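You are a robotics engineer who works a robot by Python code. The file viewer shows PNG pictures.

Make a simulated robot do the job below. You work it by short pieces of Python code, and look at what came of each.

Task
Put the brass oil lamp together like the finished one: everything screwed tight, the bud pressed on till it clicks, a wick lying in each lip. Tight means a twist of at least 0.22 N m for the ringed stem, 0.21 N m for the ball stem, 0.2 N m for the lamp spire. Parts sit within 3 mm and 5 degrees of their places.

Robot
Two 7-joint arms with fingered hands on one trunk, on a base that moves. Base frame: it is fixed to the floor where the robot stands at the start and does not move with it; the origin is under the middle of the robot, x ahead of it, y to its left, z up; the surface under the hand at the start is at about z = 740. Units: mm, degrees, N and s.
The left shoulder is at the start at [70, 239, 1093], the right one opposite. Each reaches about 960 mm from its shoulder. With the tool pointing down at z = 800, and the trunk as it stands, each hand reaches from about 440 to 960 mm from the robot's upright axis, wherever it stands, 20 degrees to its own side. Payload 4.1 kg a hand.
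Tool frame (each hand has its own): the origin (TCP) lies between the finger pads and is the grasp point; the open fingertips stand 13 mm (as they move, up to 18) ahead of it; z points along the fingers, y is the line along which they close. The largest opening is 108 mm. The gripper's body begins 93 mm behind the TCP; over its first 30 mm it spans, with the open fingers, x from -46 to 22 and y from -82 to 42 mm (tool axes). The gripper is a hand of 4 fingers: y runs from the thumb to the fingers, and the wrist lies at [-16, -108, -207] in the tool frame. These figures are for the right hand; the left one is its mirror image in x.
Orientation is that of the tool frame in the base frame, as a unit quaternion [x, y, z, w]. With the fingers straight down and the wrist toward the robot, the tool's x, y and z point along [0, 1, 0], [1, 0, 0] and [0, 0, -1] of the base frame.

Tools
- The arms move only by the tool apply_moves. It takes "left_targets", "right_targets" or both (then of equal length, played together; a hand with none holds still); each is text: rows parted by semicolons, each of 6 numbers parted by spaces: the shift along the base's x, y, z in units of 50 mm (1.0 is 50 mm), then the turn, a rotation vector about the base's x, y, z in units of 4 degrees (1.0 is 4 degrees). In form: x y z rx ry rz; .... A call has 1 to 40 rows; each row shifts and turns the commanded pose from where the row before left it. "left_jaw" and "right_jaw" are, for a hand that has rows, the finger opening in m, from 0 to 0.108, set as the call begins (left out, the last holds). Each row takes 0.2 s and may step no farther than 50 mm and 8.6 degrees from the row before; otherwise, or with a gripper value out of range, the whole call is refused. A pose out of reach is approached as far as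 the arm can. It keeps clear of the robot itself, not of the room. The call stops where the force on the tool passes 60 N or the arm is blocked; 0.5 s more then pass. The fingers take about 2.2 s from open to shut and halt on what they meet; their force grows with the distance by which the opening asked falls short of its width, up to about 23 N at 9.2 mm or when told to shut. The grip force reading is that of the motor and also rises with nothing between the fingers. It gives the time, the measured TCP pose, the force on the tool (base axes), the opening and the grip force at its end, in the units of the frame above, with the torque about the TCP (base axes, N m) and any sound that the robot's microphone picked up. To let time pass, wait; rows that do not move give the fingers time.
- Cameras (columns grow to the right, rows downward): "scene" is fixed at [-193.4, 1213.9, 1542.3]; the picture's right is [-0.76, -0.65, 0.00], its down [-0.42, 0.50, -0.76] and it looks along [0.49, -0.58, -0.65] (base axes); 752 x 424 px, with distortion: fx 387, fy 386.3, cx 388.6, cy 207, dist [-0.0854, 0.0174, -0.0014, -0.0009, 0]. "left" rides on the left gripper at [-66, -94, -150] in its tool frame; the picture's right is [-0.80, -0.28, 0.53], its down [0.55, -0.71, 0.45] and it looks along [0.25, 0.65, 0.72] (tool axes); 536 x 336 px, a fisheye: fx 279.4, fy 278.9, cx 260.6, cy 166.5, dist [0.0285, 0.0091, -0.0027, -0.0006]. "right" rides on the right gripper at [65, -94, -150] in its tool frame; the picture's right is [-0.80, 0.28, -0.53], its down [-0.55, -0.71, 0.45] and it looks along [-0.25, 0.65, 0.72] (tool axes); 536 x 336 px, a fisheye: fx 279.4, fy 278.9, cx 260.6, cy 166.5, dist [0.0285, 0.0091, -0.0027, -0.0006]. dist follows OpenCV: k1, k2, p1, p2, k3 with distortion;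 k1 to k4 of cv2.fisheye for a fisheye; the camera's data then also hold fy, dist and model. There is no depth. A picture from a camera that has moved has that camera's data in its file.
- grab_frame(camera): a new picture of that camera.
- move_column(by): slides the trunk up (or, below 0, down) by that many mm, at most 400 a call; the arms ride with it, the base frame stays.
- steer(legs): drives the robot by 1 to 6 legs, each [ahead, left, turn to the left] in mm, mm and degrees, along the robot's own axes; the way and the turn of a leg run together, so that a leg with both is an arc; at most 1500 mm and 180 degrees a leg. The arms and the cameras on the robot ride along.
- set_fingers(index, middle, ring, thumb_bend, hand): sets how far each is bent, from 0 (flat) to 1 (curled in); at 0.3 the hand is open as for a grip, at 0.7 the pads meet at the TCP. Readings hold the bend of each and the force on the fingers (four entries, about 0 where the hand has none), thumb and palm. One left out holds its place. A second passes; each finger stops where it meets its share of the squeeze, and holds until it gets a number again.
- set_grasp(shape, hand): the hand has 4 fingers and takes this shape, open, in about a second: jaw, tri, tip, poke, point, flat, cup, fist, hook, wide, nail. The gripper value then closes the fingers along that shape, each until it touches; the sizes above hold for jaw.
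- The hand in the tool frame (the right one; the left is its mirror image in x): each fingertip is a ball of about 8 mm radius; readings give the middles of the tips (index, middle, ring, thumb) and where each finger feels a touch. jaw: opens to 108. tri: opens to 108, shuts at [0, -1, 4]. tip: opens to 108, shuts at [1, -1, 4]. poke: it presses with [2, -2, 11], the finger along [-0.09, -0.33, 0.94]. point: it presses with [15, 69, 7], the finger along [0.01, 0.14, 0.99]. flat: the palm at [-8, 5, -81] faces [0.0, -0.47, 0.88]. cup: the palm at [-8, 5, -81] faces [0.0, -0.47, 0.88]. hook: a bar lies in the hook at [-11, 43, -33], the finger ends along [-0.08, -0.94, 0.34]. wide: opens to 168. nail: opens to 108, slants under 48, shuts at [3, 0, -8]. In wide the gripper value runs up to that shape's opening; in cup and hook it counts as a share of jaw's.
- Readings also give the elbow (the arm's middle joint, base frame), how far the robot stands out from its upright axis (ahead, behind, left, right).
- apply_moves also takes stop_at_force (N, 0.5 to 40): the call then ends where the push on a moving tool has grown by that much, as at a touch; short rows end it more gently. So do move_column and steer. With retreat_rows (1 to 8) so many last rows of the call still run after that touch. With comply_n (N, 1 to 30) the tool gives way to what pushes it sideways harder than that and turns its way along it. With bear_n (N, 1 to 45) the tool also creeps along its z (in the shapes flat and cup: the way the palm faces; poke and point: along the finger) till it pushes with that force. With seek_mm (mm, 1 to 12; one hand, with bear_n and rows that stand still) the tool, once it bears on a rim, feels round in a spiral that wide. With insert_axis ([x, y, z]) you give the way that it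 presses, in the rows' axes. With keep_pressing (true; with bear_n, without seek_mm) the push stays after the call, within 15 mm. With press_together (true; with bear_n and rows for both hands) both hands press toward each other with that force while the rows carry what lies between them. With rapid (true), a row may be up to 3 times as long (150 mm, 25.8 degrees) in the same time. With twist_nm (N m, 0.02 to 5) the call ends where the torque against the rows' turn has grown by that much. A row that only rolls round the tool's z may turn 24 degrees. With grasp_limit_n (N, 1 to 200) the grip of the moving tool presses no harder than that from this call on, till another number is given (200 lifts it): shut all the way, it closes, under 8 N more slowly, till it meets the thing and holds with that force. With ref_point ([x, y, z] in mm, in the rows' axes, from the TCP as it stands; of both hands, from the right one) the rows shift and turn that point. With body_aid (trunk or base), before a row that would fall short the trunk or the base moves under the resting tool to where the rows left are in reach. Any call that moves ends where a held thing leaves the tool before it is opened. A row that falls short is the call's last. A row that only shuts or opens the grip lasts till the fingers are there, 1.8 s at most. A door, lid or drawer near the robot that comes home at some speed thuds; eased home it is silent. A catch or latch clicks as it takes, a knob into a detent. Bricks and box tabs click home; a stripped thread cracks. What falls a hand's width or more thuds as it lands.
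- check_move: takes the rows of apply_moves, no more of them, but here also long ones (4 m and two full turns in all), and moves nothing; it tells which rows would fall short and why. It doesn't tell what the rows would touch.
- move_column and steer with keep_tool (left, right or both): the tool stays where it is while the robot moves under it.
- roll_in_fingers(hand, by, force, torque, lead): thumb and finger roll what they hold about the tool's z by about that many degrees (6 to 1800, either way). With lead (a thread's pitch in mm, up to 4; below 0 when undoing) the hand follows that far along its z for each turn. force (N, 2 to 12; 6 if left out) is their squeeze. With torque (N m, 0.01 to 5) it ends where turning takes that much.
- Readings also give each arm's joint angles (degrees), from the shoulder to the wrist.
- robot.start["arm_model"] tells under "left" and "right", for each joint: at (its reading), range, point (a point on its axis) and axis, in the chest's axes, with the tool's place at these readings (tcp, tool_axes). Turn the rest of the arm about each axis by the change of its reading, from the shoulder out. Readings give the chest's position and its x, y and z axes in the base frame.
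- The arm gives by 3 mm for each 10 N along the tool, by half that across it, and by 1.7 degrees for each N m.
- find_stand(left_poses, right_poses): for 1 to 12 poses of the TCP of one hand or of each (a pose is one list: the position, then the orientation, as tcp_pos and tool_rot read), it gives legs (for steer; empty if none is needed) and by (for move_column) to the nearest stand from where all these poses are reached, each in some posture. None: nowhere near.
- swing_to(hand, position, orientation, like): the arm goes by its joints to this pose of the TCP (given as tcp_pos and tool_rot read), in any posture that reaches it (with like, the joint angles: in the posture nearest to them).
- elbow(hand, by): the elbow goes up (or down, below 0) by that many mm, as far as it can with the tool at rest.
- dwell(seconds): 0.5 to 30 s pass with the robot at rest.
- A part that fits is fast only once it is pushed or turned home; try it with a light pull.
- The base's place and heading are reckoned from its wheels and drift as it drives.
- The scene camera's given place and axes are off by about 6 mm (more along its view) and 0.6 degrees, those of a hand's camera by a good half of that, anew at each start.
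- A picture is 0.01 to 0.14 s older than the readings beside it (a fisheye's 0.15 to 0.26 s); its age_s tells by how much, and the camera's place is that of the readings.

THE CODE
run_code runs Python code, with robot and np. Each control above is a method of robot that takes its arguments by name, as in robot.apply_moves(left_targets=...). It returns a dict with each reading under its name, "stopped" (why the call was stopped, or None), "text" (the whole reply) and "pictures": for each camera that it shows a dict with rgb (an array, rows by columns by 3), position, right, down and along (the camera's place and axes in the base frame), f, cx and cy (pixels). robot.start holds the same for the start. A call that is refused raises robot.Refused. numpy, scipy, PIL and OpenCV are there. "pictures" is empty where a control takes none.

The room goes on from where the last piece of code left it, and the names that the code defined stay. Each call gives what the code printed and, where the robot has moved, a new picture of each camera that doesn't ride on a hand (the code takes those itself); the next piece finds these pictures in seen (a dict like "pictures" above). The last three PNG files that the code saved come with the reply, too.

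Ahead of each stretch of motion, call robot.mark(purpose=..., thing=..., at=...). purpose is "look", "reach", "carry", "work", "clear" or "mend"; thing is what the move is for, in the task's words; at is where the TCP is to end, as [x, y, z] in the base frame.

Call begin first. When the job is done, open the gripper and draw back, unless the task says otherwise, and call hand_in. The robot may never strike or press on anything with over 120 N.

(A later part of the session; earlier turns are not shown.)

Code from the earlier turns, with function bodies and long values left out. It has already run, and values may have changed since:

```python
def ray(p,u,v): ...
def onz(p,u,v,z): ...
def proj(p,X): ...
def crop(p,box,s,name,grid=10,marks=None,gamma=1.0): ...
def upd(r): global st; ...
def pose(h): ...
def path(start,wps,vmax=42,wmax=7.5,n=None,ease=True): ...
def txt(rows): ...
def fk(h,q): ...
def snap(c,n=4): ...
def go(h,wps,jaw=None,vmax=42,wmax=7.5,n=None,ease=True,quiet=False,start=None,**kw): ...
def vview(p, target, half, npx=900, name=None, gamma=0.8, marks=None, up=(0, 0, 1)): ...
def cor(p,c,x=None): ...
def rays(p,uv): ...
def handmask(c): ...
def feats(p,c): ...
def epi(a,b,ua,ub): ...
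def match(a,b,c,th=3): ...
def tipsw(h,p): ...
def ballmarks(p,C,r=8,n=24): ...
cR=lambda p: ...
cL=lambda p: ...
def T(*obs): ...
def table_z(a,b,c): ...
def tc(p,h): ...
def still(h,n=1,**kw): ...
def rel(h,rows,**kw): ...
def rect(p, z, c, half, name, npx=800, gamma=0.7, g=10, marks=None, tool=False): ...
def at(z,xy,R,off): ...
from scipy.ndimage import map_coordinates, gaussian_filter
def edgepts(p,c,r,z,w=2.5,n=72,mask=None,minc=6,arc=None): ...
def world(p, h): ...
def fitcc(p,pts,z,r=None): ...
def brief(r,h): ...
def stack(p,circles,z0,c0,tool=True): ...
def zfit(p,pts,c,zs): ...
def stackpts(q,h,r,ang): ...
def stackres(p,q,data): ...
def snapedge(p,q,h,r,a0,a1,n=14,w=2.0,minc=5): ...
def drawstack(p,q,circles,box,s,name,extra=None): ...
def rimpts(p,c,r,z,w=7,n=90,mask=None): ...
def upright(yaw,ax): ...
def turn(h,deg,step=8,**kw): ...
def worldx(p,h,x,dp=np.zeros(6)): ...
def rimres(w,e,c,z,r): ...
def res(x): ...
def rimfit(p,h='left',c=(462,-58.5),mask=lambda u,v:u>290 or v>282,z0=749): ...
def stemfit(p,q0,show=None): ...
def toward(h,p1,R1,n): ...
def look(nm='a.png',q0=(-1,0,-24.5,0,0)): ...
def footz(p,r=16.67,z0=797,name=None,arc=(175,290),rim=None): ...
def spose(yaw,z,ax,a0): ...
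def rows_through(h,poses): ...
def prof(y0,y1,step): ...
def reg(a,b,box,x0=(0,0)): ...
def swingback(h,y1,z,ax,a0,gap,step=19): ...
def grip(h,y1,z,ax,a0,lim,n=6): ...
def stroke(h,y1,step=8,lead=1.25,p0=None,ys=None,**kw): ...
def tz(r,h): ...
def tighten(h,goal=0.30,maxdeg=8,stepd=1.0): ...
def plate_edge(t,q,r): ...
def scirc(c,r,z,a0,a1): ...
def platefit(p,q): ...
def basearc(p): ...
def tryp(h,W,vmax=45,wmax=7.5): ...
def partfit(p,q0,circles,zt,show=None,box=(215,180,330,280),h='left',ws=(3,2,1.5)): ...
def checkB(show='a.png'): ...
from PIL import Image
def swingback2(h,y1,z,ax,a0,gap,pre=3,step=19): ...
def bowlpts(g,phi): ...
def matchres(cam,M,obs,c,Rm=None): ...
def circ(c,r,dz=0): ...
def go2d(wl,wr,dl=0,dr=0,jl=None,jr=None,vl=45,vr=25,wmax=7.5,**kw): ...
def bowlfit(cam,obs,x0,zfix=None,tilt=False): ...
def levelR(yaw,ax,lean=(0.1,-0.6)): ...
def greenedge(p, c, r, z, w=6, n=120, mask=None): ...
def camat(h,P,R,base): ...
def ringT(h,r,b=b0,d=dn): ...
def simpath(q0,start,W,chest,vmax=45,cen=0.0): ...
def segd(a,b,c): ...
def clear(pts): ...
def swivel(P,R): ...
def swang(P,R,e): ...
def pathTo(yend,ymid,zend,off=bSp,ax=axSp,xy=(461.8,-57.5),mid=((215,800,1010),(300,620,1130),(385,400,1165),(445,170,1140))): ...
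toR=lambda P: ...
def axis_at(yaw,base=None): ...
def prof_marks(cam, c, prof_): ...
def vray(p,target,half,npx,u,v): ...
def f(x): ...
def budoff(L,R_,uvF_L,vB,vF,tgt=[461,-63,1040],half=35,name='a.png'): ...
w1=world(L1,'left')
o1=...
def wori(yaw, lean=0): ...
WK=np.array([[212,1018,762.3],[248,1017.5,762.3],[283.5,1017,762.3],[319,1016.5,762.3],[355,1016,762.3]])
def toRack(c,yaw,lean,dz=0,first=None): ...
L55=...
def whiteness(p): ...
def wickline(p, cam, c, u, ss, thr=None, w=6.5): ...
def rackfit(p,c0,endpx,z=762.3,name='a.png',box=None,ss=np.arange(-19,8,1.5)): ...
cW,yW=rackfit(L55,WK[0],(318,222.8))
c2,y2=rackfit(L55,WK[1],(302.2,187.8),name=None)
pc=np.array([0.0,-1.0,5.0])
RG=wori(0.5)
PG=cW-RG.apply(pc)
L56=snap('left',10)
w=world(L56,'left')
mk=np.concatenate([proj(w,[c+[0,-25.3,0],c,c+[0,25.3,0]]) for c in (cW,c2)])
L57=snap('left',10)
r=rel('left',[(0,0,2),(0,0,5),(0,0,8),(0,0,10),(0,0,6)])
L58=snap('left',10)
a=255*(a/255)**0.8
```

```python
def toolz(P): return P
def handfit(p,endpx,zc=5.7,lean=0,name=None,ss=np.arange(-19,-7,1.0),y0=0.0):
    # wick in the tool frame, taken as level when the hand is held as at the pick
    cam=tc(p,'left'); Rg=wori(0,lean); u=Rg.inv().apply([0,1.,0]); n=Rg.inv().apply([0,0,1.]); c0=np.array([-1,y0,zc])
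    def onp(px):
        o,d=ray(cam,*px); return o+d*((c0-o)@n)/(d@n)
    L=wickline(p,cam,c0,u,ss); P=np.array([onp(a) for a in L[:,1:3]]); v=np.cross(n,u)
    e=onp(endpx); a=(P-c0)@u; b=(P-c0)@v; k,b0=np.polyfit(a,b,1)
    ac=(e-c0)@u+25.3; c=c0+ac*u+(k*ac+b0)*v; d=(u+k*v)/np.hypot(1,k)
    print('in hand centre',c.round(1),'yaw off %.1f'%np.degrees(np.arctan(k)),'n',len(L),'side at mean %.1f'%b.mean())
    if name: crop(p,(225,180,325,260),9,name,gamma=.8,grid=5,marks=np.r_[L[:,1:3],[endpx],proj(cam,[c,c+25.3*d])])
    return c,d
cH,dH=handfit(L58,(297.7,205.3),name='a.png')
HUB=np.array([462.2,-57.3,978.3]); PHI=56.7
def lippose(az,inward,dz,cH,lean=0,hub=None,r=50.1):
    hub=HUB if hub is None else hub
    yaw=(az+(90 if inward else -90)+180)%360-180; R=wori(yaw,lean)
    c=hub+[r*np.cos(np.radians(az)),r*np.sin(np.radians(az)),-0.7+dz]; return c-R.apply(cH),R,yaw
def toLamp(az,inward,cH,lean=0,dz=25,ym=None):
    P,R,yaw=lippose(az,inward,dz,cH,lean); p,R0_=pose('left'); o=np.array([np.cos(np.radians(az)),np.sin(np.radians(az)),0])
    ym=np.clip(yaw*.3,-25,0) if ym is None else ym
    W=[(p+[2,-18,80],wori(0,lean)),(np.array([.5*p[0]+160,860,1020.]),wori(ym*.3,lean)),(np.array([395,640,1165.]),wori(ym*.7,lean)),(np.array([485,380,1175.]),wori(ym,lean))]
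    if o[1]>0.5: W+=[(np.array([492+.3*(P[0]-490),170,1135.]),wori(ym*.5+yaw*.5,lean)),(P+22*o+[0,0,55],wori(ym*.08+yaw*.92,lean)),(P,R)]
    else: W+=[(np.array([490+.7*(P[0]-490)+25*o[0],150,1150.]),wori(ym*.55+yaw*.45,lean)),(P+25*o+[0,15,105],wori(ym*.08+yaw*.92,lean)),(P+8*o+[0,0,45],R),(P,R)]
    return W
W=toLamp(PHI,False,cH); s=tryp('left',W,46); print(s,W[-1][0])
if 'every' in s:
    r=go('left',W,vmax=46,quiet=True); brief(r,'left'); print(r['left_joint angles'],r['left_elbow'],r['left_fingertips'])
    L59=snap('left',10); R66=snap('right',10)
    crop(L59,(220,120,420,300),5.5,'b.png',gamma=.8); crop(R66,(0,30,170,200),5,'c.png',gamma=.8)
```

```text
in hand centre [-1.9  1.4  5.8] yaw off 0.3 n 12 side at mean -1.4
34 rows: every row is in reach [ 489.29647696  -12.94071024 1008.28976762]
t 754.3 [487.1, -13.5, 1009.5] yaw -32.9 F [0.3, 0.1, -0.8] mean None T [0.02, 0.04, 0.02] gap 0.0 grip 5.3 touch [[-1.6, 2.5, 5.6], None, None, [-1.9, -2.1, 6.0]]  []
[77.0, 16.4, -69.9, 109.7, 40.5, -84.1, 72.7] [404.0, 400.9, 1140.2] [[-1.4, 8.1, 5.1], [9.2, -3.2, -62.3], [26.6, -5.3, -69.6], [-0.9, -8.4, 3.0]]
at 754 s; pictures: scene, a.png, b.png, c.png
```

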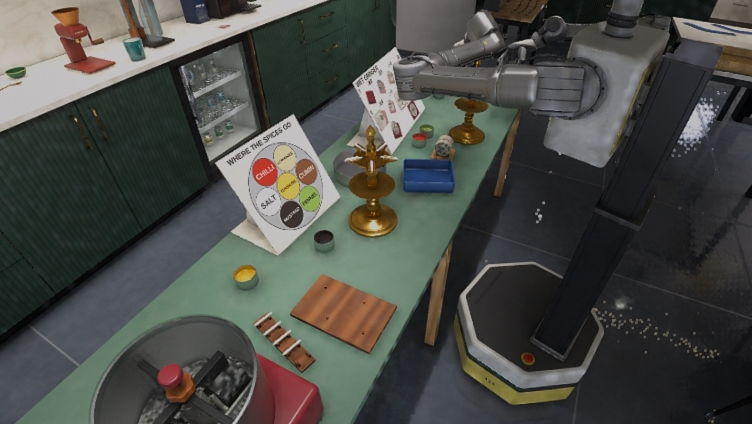

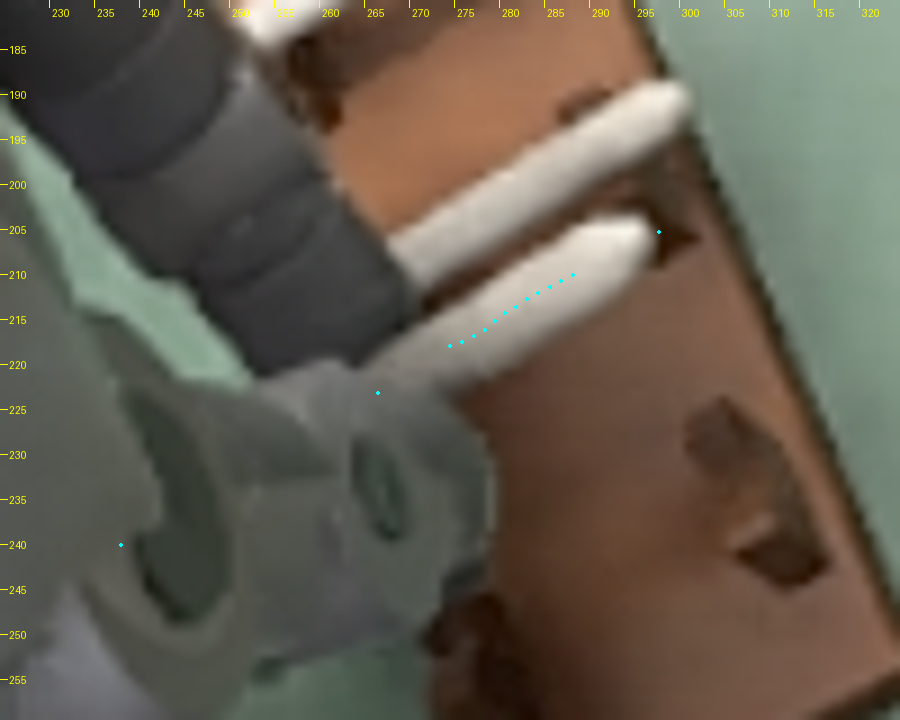

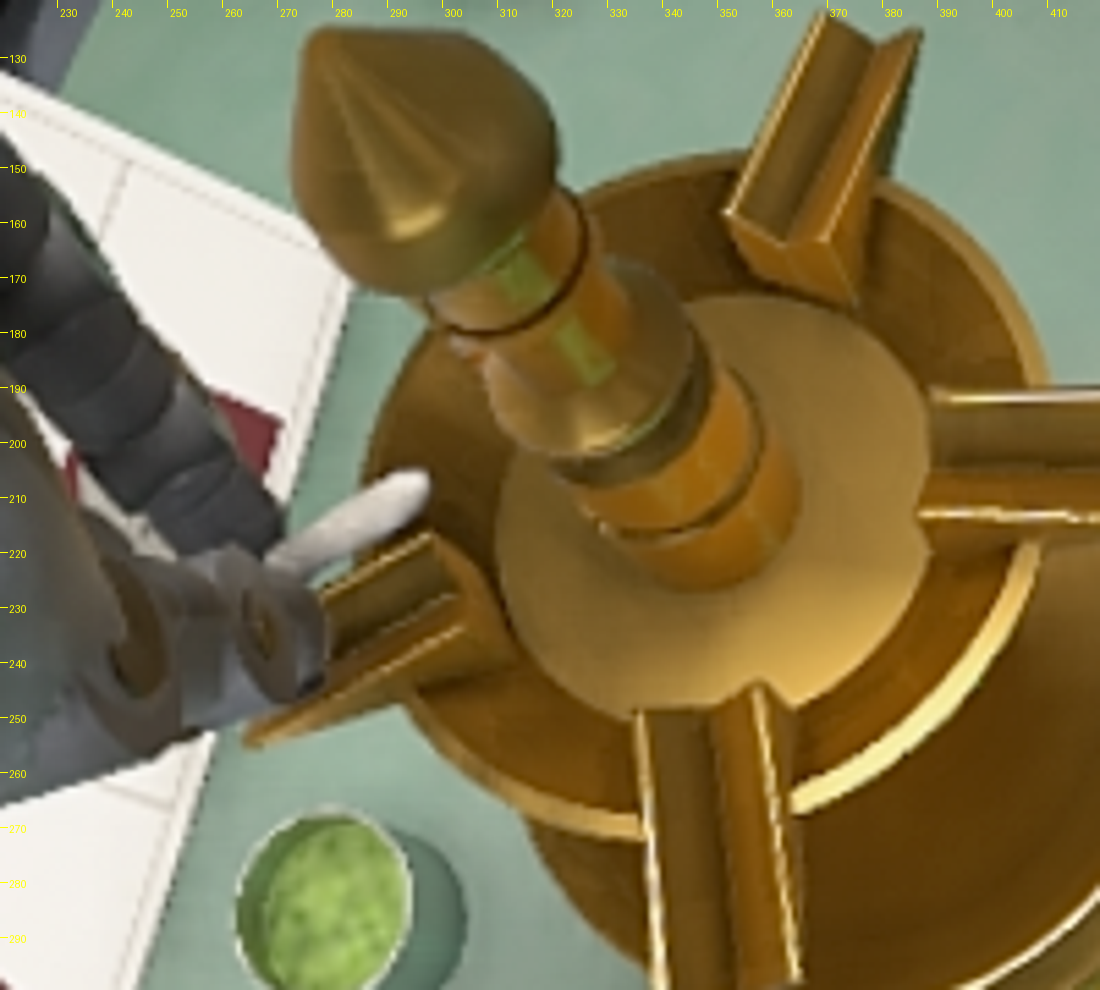

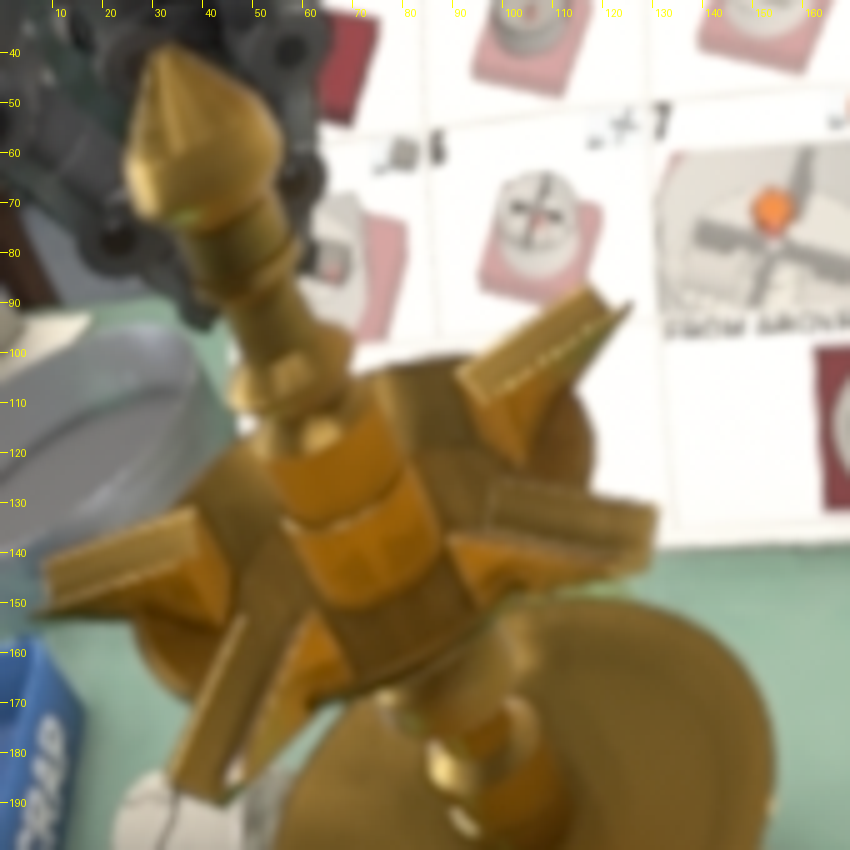

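```python
gB=np.array([70.6,-0.5,8.05,34.8,-0.5,5.9])
def placefit(p,obs,endpx,az,lean=0,zc=5.7,name='a.png',box=(220,120,420,300),sc=5.5):
    w=world(p,'left'); x,e=bowlfit(w,obs,np.r_[HUB,PHI]); print('bowl',x.round(1),round(e,2))
    c,d=handfit(p,endpx,zc,lean); cw=p['tcp']+p['R'].apply(c); dw=p['R'].apply(d)
    a=az+x[3]-PHI; u=np.array([np.cos(np.radians(a)),np.sin(np.radians(a)),0]); tg=x[:3]+50.4*u-[0,0,0.7]
    da=(np.degrees(np.arctan2(dw[1],dw[0]))-a+90)%180-90
    print('wick',cw.round(1),'target',tg.round(1),'move',(tg-cw).round(1),'radial %.1f'%((tg-cw)@u),'yaw err %.1f'%da,'slope %.1f'%np.degrees(np.arcsin(dw[2])))
    M=bowlpts(gB,x[3]); mk=np.concatenate([proj(w,x[:3]+v) for v in M.values()]+[proj(w,cw+np.outer(np.linspace(-25.3,25.3,9),dw)),proj(w,tg+np.outer(np.linspace(-25.3,25.3,9),u))])
    crop(p,box,sc,name,gamma=.8,marks=mk); return tg-cw,da,x,c
o59=dict(o=[(264,255),(369.3,121.5),(387,125)],i=[(297.7,216.5),(304,232.5),(352.3,158),(369.3,163),(389,191.3),(387,213),(335.8,249),(357.3,243.7)],vi=[(302.5,227.5),(362.5,163.5)],vo=[(378.5,127.5)])
mv,da,x,cH=placefit(L59,o59,(297.7,206.8),PHI)
```

```text
bowl [461.6 -57.5 977.2  56.6] 0.4
in hand centre [-1.4  1.4  5.8] yaw off -4.2 n 8 side at mean -0.3
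wick [ 487.7  -15.7 1003.8] target [489.4 -15.4 976.5] move [  1.6   0.2 -27.3] radial 1.1 yaw err -3.7 slope -0.3
at 754 s; pictures: a.png
```

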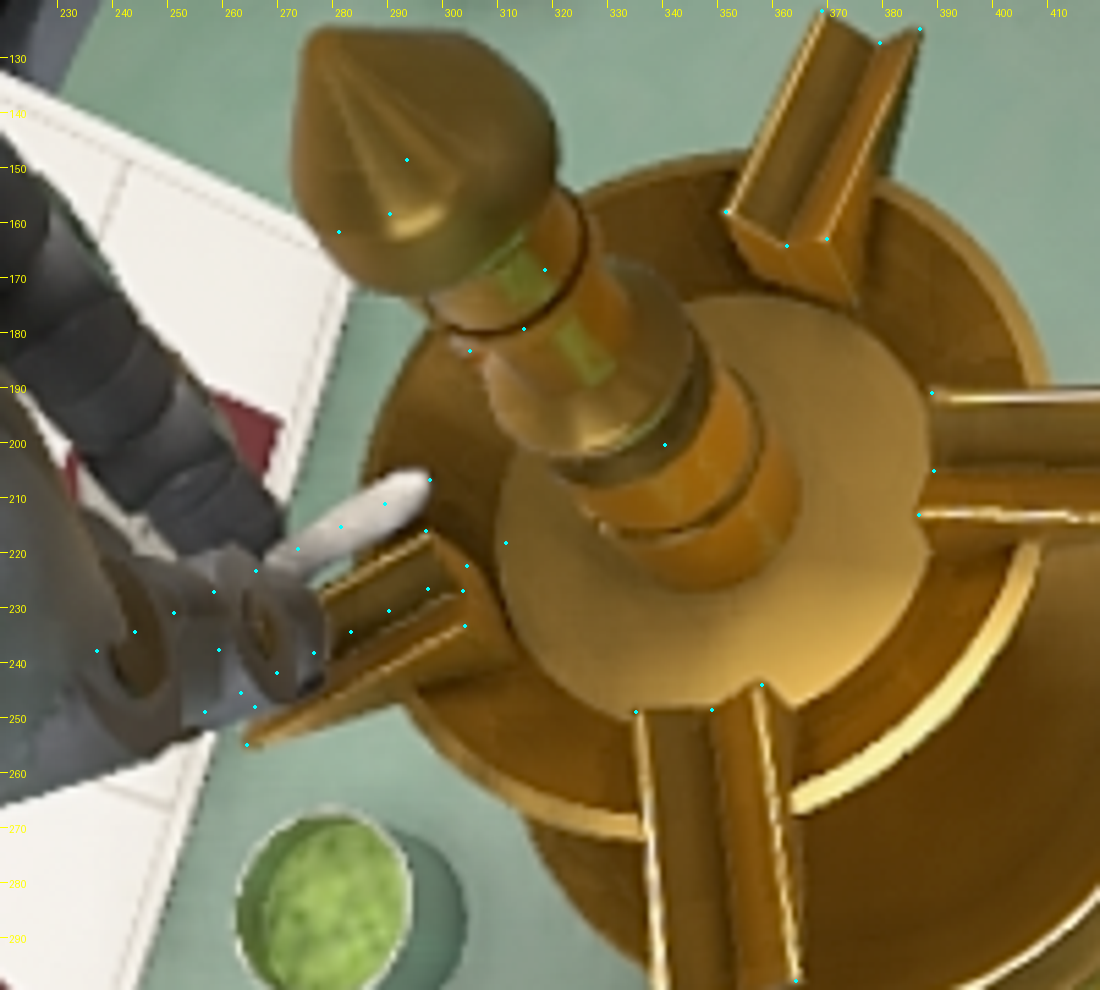

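```python
def lower(mv,da,pre=9.5,fin=6):
    tot=-mv[2]-pre; f=np.array([.12,.26,.3,.2,.12]); g=np.array([.25,.4,.25,.1,0])
    rows=[(mv[0]*g[i],mv[1]*g[i],-tot*f[i],0,0,-da*g[i]) for i in range(5)]+[(0,0,-1.2)]*fin
    r=rel('left',rows,stop_at_force=2); brief(r,'left'); return r
r=lower(mv,-2.0)
L60=snap('left',10); crop(L60,(215,120,415,300),5.5,'a.png',gamma=.8)
```

```text
t 756.3 [491.5, -13.7, 989.7] yaw -31.2 F [0.3, -0.2, 0.3] mean None T [-0.03, -0.02, 0.01] gap 1.3 grip 3.9 touch [[0.2, 4.1, 7.0], None, None, [-0.1, -2.9, 6.0]] stopped in row 8 (left hand): the force on the tool changed by as much as was asked; the commanded pose now lies on the row's line, as far along as the tool got []
at 756 s; pictures: scene, a.png
```

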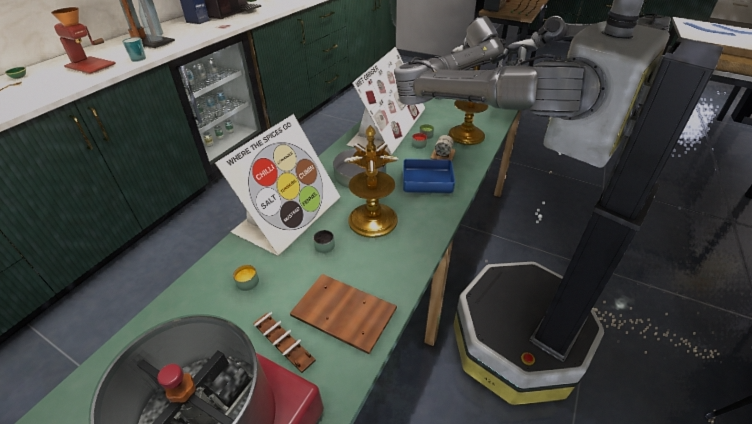

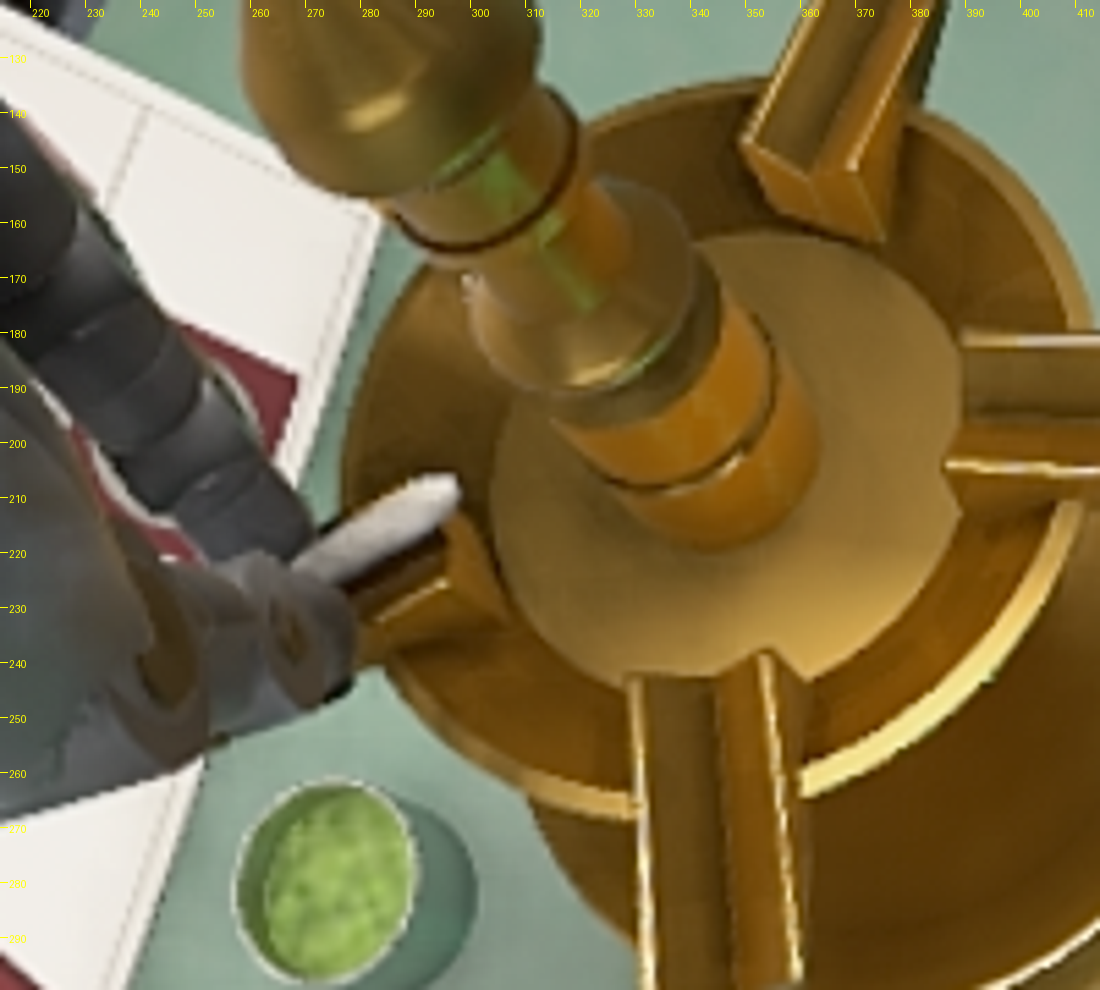

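```python
o60=dict(i=[(295.5,225.5),(350.3,145),(369.3,150),(389.7,181),(386.7,204),(329.8,242.7),(353.5,238.3)],vi=[(362,150.5)])
mv,da,x,cH=placefit(L60,o60,(298.2,207.8),PHI,box=(215,120,415,300))
```

```text
bowl [463.4 -59.4 976.8  56.4] 0.41
in hand centre [-1.5 -0.2  5.7] yaw off -2.3 n 12 side at mean 0.7
wick [490.8 -15.  984. ] target [491.3 -17.4 976.1] move [ 0.5 -2.3 -7.9] radial -1.7 yaw err 0.1 slope -0.1
at 756 s; pictures: a.png
```

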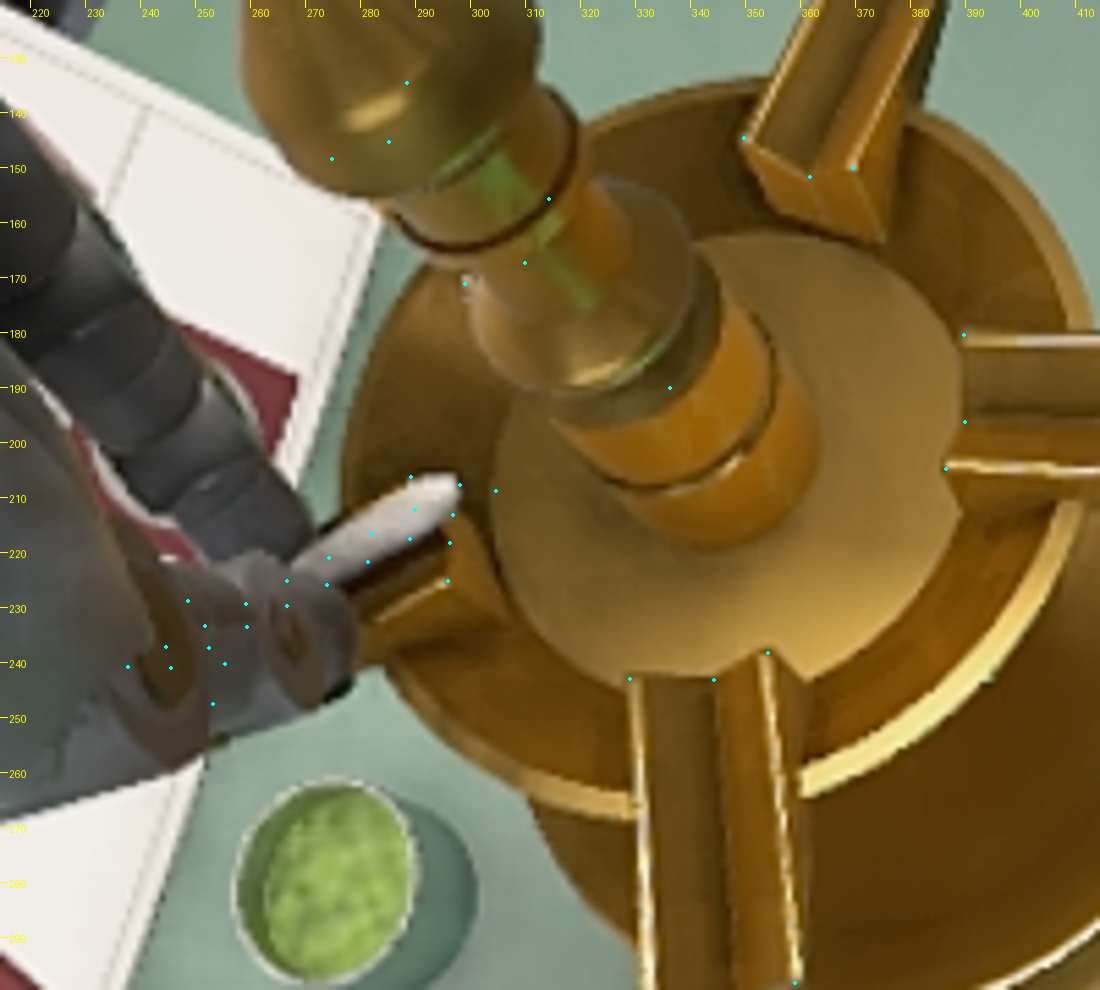

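```python
r=rel('left',[(0,-1.0,0.2),(0,-1.0,-0.2),(0,0,0)]); brief(r,'left')
robot.mark(purpose='clear',thing='wick',at=[497,-6,1030])
r=still('left',3,left_jaw=0.015); brief(r,'left')
def riseoff(az,h=42):
    o=np.array([np.cos(np.radians(az)),np.sin(np.radians(az)),0])
    r=rel('left',[np.r_[0,0,3],np.r_[0,0,7],o*1+[0,0,12],o*2+[0,0,12],o*1+[0,0,8]]); brief(r,'left'); return r
r=riseoff(PHI)
L61=snap('left',10); crop(L61,(220,130,420,310),5.5,'a.png',gamma=.8)
```

```text
t 757.1 [488.8, -14.6, 991.3] yaw -31.2 F [-1.0, -0.2, 0.2] mean None T [-0.02, 0.01, -0.03] gap 1.5 grip 5.2 touch [[-1.3, 1.8, 5.8], None, None, [-0.5, -3.0, 6.3]]  []
t 759.0 [489.0, -14.6, 991.4] yaw -31.2 F [-0.6, -0.2, 0.1] mean [-0.02, 0.0, 0.06] T [-0.01, 0.0, 0.01] gap 15.1 grip 0.1 touch None  []
t 760.5 [494.1, -13.0, 1031.8] yaw -31.2 F [0.8, 0.5, -1.1] mean None T [0.02, 0.0, 0.02] gap 15.1 grip 0.1 touch None  []
at 760 s; pictures: scene, a.png
```

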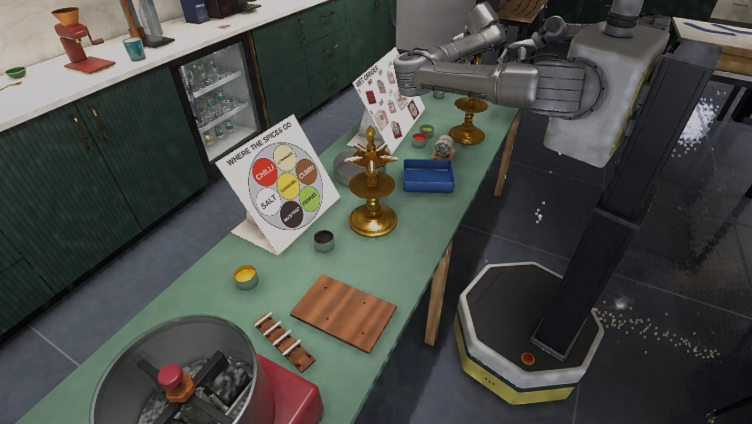

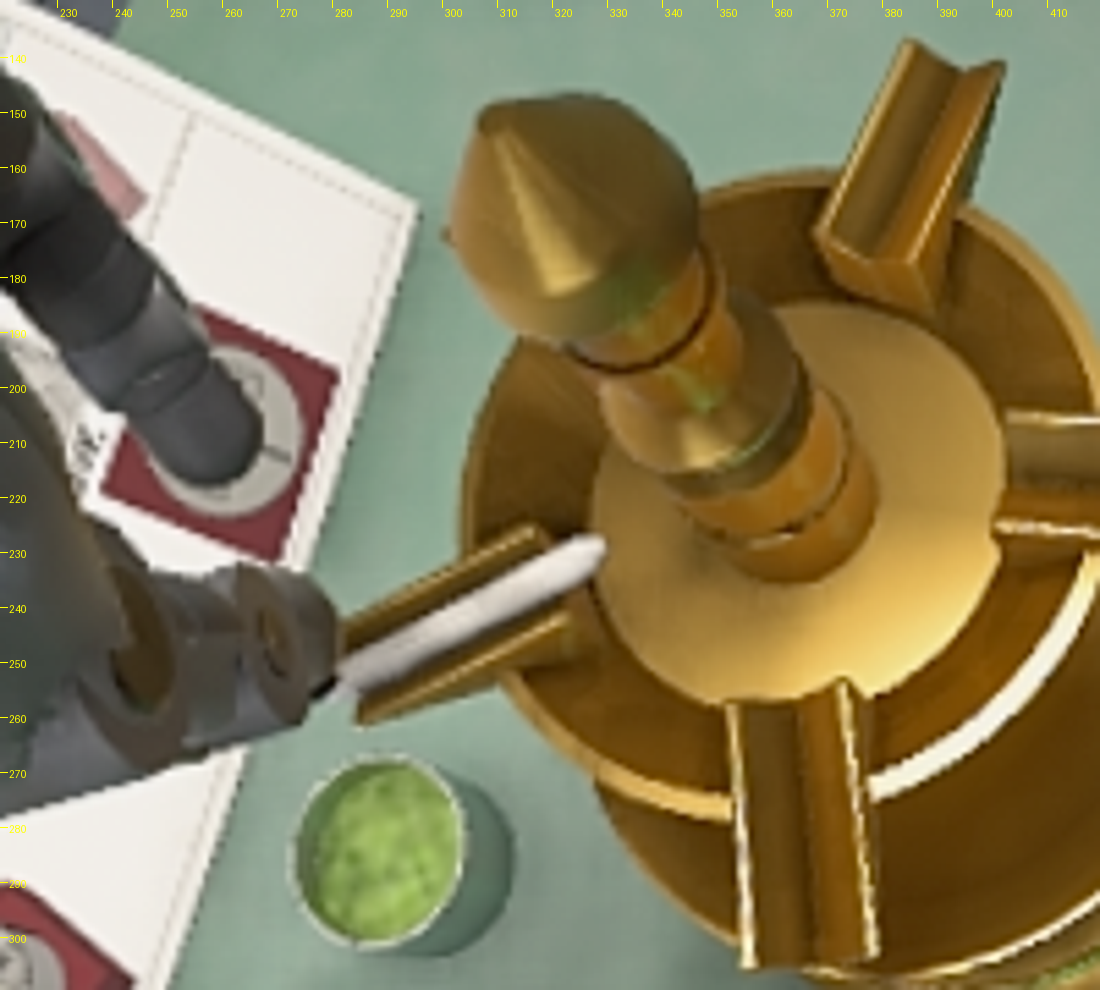

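```python
def verify(p,obs,ends,h='left'):
    w=world(p,h); x,e=bowlfit(w,obs,np.r_[HUB,PHI]); print('bowl',x.round(1),round(e,2))
    for uv in ends:
        P=onz(w,*uv,x[2]-0.7)-x[:3]; az=np.degrees(np.arctan2(P[1],P[0])); k=np.round((az-x[3])/72); rr=np.hypot(*P[:2]); print('  lip az %.0f  r %.1f  side %.1f'%((x[3]+72*k)%360,rr,rr*np.radians(az-x[3]-72*k)))
    return x
o61=dict(o=[(284.5,261),(385,136.5),(402.5,140.5),(355.7,305.3),(379,303)],i=[(316.3,225),(322.7,241.3),(368.7,172),(384.7,177),(402.5,204),(400.5,224.7),(352.3,257.3),(372.7,253)],vi=[(378.5,177.3)],vo=[(394.5,142.5)])
x=verify(L61,o61,[(329.8,228.7)])
gB_old=gB.copy(); gB=np.array([70.6,-0.5,8.05,34.8,-0.5,5.9])
x1,e=bowlfit(w1,o1,[404,578,977,-9.3]); 
print([round(np.hypot(*(onz(w1,*uv,x1[2]-.7)-x1[:3])[:2]),1) for uv in[(350.3,217),(357.5,240),(336.3,255),(318.5,242),(373.3,181.2),(400.5,250.3),(334,299.8),(281.3,254.5)]])
```

```text
bowl [463.4 -60.1 977.2  56.7] 0.3
  lip az 57  r 25.7  side 0.9
[np.float64(25.0), np.float64(25.7), np.float64(24.8), np.float64(24.9), np.float64(76.1), np.float64(76.1), np.float64(76.0), np.float64(76.1)]
at 760 s; pictures: none, as the robot has not moved
```

```python
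def goS(W,vmax=46,jaw=None,settle=2,**kw):
    rows=np.r_[path(pose('left'),W,vmax,7.5)[0],np.zeros((settle,6))]
    s=robot.check_move(left_targets=txt(rows))['text'].split('\n')[0]
    if 'every' not in s: print('NOT MOVED',len(rows),s); return None
    a=dict(left_targets=txt(rows)); 
    if jaw is not None: a['left_jaw']=jaw
    r=upd(robot.apply_moves(**a,**kw)); brief(r,'left'); print(len(rows),r['left_joint angles'],r['left_elbow']); return r
def findend(p,cam,P0,u,s0=-19,s1=-33):
    Wm=whiteness(p); ss=np.arange(s0,s1,-.1); d=P0-cam['position']; n=np.cross(u,d); n/=np.linalg.norm(n); best=None
    for off in np.arange(-1.6,1.61,.4):
        uv=proj(cam,P0+np.outer(ss,u)+off*n); pr=map_coordinates(Wm,[uv[:,1],uv[:,0]],order=1)
        T_=(pr[:35].max()+pr[-25:].mean())/2; i=np.argmax((pr<T_)&(np.arange(len(ss))>pr[:60].argmax()))
        if best is None or i>best[0]: best=(i,uv[i])
    return best[1]
def autorack(p,c0,name='a.png'):
    cam=world(p,'left'); u=np.array([0,1.,0]); L=wickline(p,cam,c0,u,np.arange(-19,5,1.5))
    P=np.array([onz(cam,a,b,c0[2]) for a,b in L[:,1:3]]); c1=np.array([P[:,0].mean()-.3,c0[1],c0[2]])
    e=findend(p,cam,c1,u); return rackfit(p,c1,tuple(e),z=c0[2],name=name,ss=np.arange(-19,5,1.5))
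print(autorack(L55,WK[0],None))
WK=np.array([[212.6+35.65*k,1019.1-0.35*k,762.3] for k in range(5)])
robot.mark(purpose='reach',thing='wick',at=(WK[1]-wori(0).apply(pc)).round(1).tolist())
r=goS(toRack(WK[1],0.5,0,dz=1))
if r:
    L62=snap('left',10); cW,yW=autorack(L62,WK[1])
```

```text
centre [ 212.6 1019.2  762.3] yaw 0.6 n 16 width 5.0 end off line 0.4
(array([ 212.57549385, 1019.18631006,  762.3       ]), np.float64(0.6290664241994672))
t 768.5 [247.4, 1019.7, 799.8] yaw 0.6 F [0.2, -0.5, 0.4] mean [-0.23, -0.01, 0.39] T [-0.02, -0.05, 0.03] gap 15.1 grip 0.0 touch None  []
36 [-13.2, 51.6, 46.6, 71.4, 74.1, -72.7, -48.4] [-44.2, 735.3, 987.3]
centre [ 247.  1017.2  762.3] yaw 0.8 n 16 width 5.0 end off line -0.5
at 769 s; pictures: scene, a.png
```

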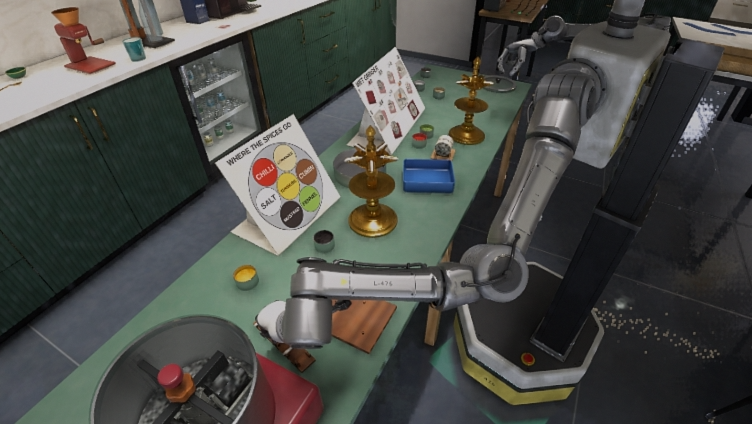

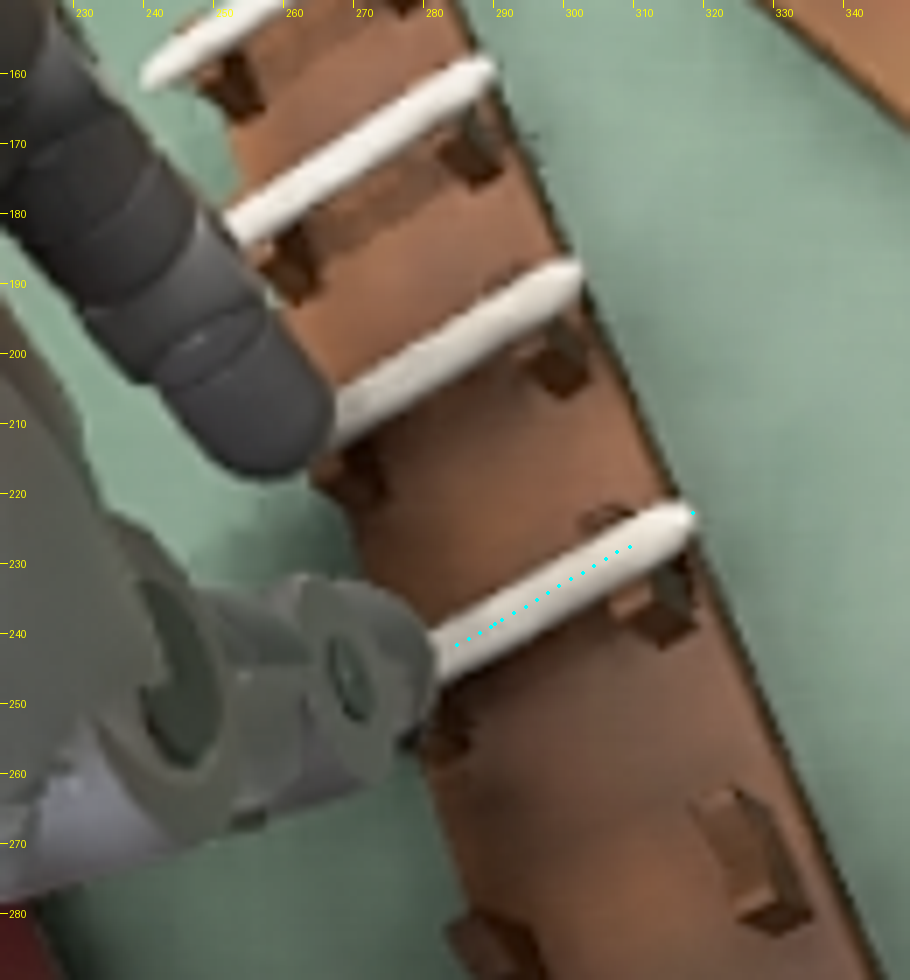

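```python
def pick(d,lip):
    p,R=pose('left'); r=go('left',[(p+d,R)],vmax=7,quiet=True,stop_at_force=3); brief(r,'left')
    if r['stopped']: return None
    r=still('left',5,left_jaw=0.0,grasp_limit_n=5); brief(r,'left')
    robot.mark(purpose='carry',thing='wick',at=lip)
    r=rel('left',[(0,0,2),(0,0,5),(0,0,8),(0,0,10),(0,0,6)]); brief(r,'left'); return r
def autohand(p,zc,lean=0,name='a.png'):
    cam=tc(p,'left'); Rg=wori(0,lean); u=Rg.inv().apply([0,1.,0]); n=Rg.inv().apply([0,0,1.]); c0=np.array([-1,0.5,zc])
    L=wickline(p,cam,c0,u,np.arange(-19,-9,1.0))
    def onp(px):
        o,d=ray(cam,*px); return o+d*((c0-o)@n)/(d@n)
    v=np.cross(n,u); b=np.mean([(onp(a)-c0)@v for a in L[:,1:3]]); e=findend(p,cam,c0+b*v,u); print('end px',e.round(1))
    return handfit(p,tuple(e),zc,lean,name=name)+(e,)
def zcof(r): 
    t_=r['left_touch']; return (t_[0][2]+t_[3][2])/2
AZ=PHI+72
r=pick(np.array([1.0,-2.3,-34.2]),lippose(AZ,False,7,cH)[0].round().tolist())
if r:
    L63=snap('left',10); zc=zcof(r); cH,dH,e=autohand(L63,zc)
```

```text
t 770.5 [248.8, 1018.1, 764.8] yaw 0.6 F [-0.2, 0.9, -0.8] mean None T [0.0, 0.03, 0.02] gap 15.1 grip 0.1 touch None  []
t 772.4 [248.9, 1018.1, 765.3] yaw 0.6 F [0.0, 1.2, 0.4] mean [-0.05, 0.17, 0.36] T [-0.04, -0.01, -0.02] gap 2.5 grip 5.0 touch [[-1.1, 2.1, 4.9], None, None, [-1.1, -4.0, 4.5]]  []
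t 774.3 [248.9, 1019.7, 796.1] yaw 0.6 F [0.1, 0.5, 0.3] mean None T [0.01, 0.02, 0.02] gap 3.2 grip 4.6 touch [[-1.4, 1.3, 5.0], None, None, [-1.2, -4.6, 5.0]]  []
end px [296.3 209. ]
in hand centre [-0.2 -1.1  4.9] yaw off -0.6 n 12 side at mean 1.3
at 774 s; pictures: scene, a.png
```

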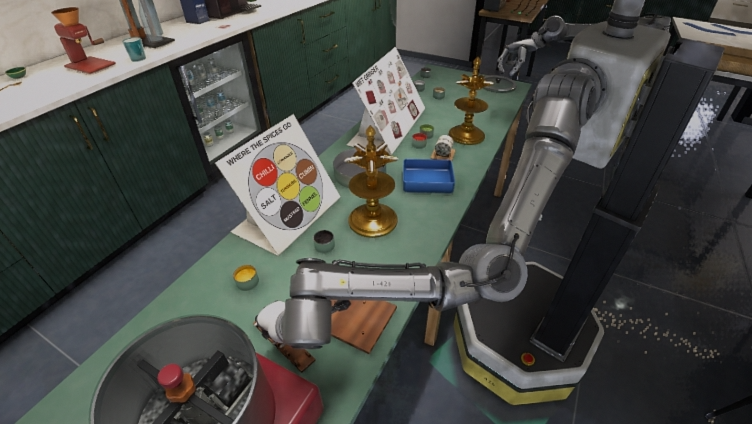

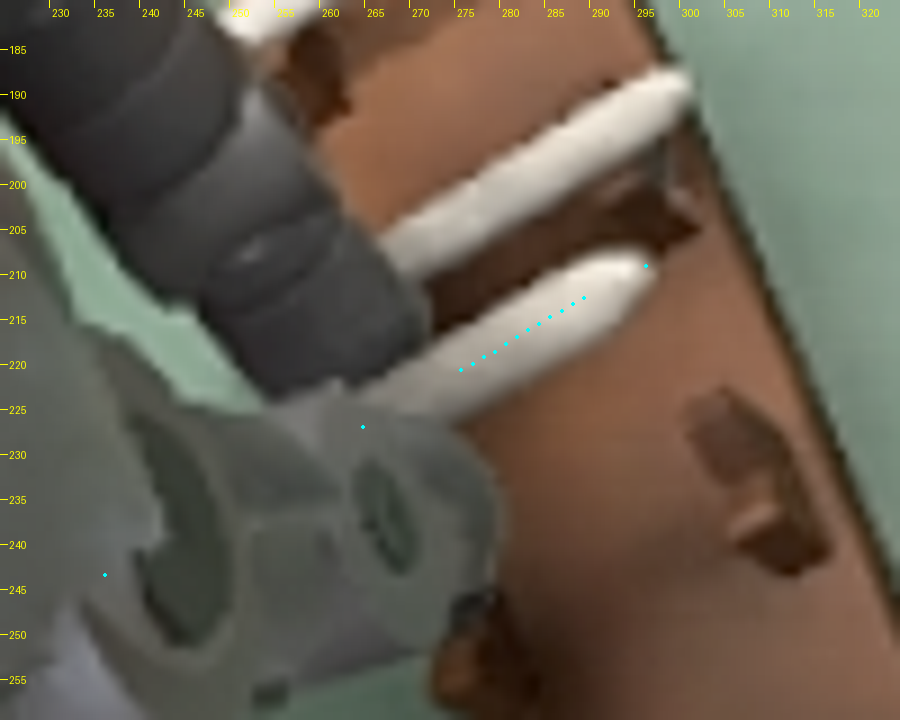

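```python
HUB=np.array([462.3,-58.5,977.5])
r=goS(toLamp(AZ,False,cH,dz=17))
if r:
    L64=snap('left',10); R67=snap('right',10)
    crop(L64,(215,110,435,310),5,'a.png',gamma=.8); crop(R67,(0,60,120,180),7,'b.png',gamma=.8)
```

```text
t 782.2 [429.7, -22.8, 1001.7] yaw 38.6 F [-0.3, -0.4, -0.5] mean [0.1, -0.32, -0.1] T [-0.03, 0.02, -0.03] gap 1.0 grip 4.6 touch [[-1.7, 1.7, 6.4], None, None, [-0.4, -3.8, 6.7]]  []
36 [114.5, 1.1, -93.6, 97.3, 86.9, -97.6, 155.1] [351.9, 239.5, 1334.0]
at 782 s; pictures: scene, a.png, b.png
```

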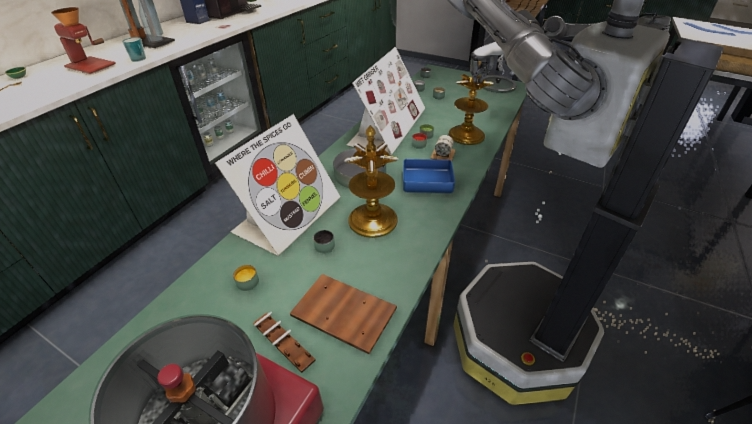

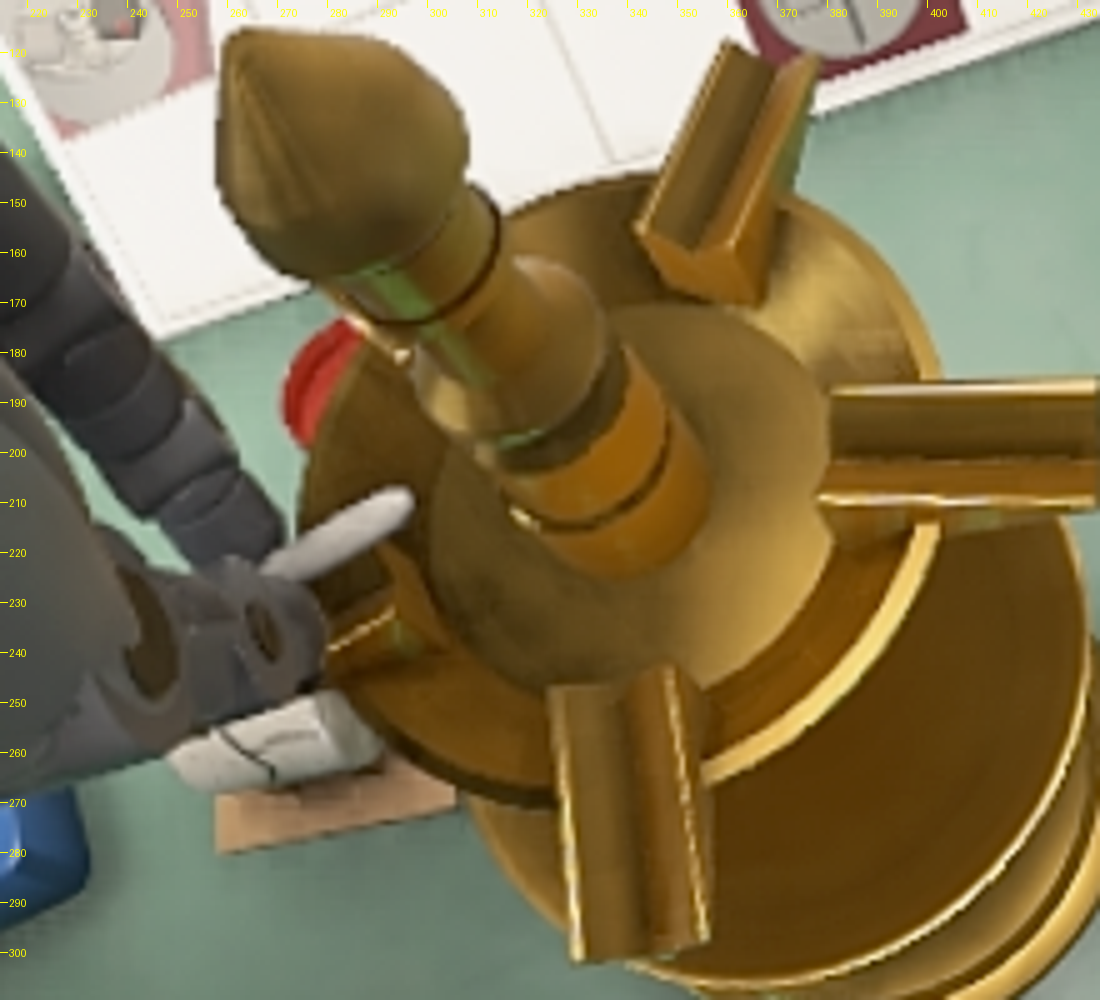

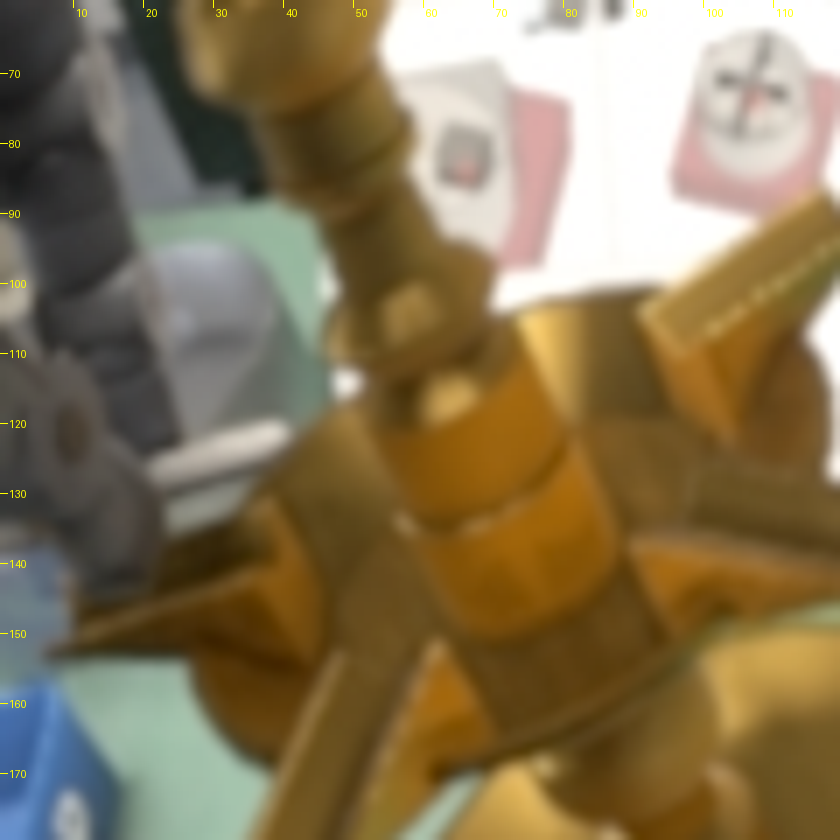

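```python
o64=dict(o=[(359.7,117.7),(378.3,120.5),(330,301.3),(355.7,297)],i=[(293.3,231),(342.3,155.3),(360.5,159),(381,188),(378.3,209),(324.7,247),(348.3,242.5)],vi=[(353,160.5)])
mv,da,x,cH=placefit(L64,o64,(297.2,209.5),AZ,zc=5.7,box=(215,110,435,310),sc=5)
```

```text
bowl [461.9 -56.6 977.5  56.8] 0.41
in hand centre [-0.4 -0.7  5.7] yaw off -0.9 n 10 side at mean 1.0
wick [429.7 -23.4 996. ] target [430.3 -17.4 976.8] move [  0.7   6.1 -19.2] radial 4.3 yaw err -1.1 slope -0.4
at 782 s; pictures: a.png
```

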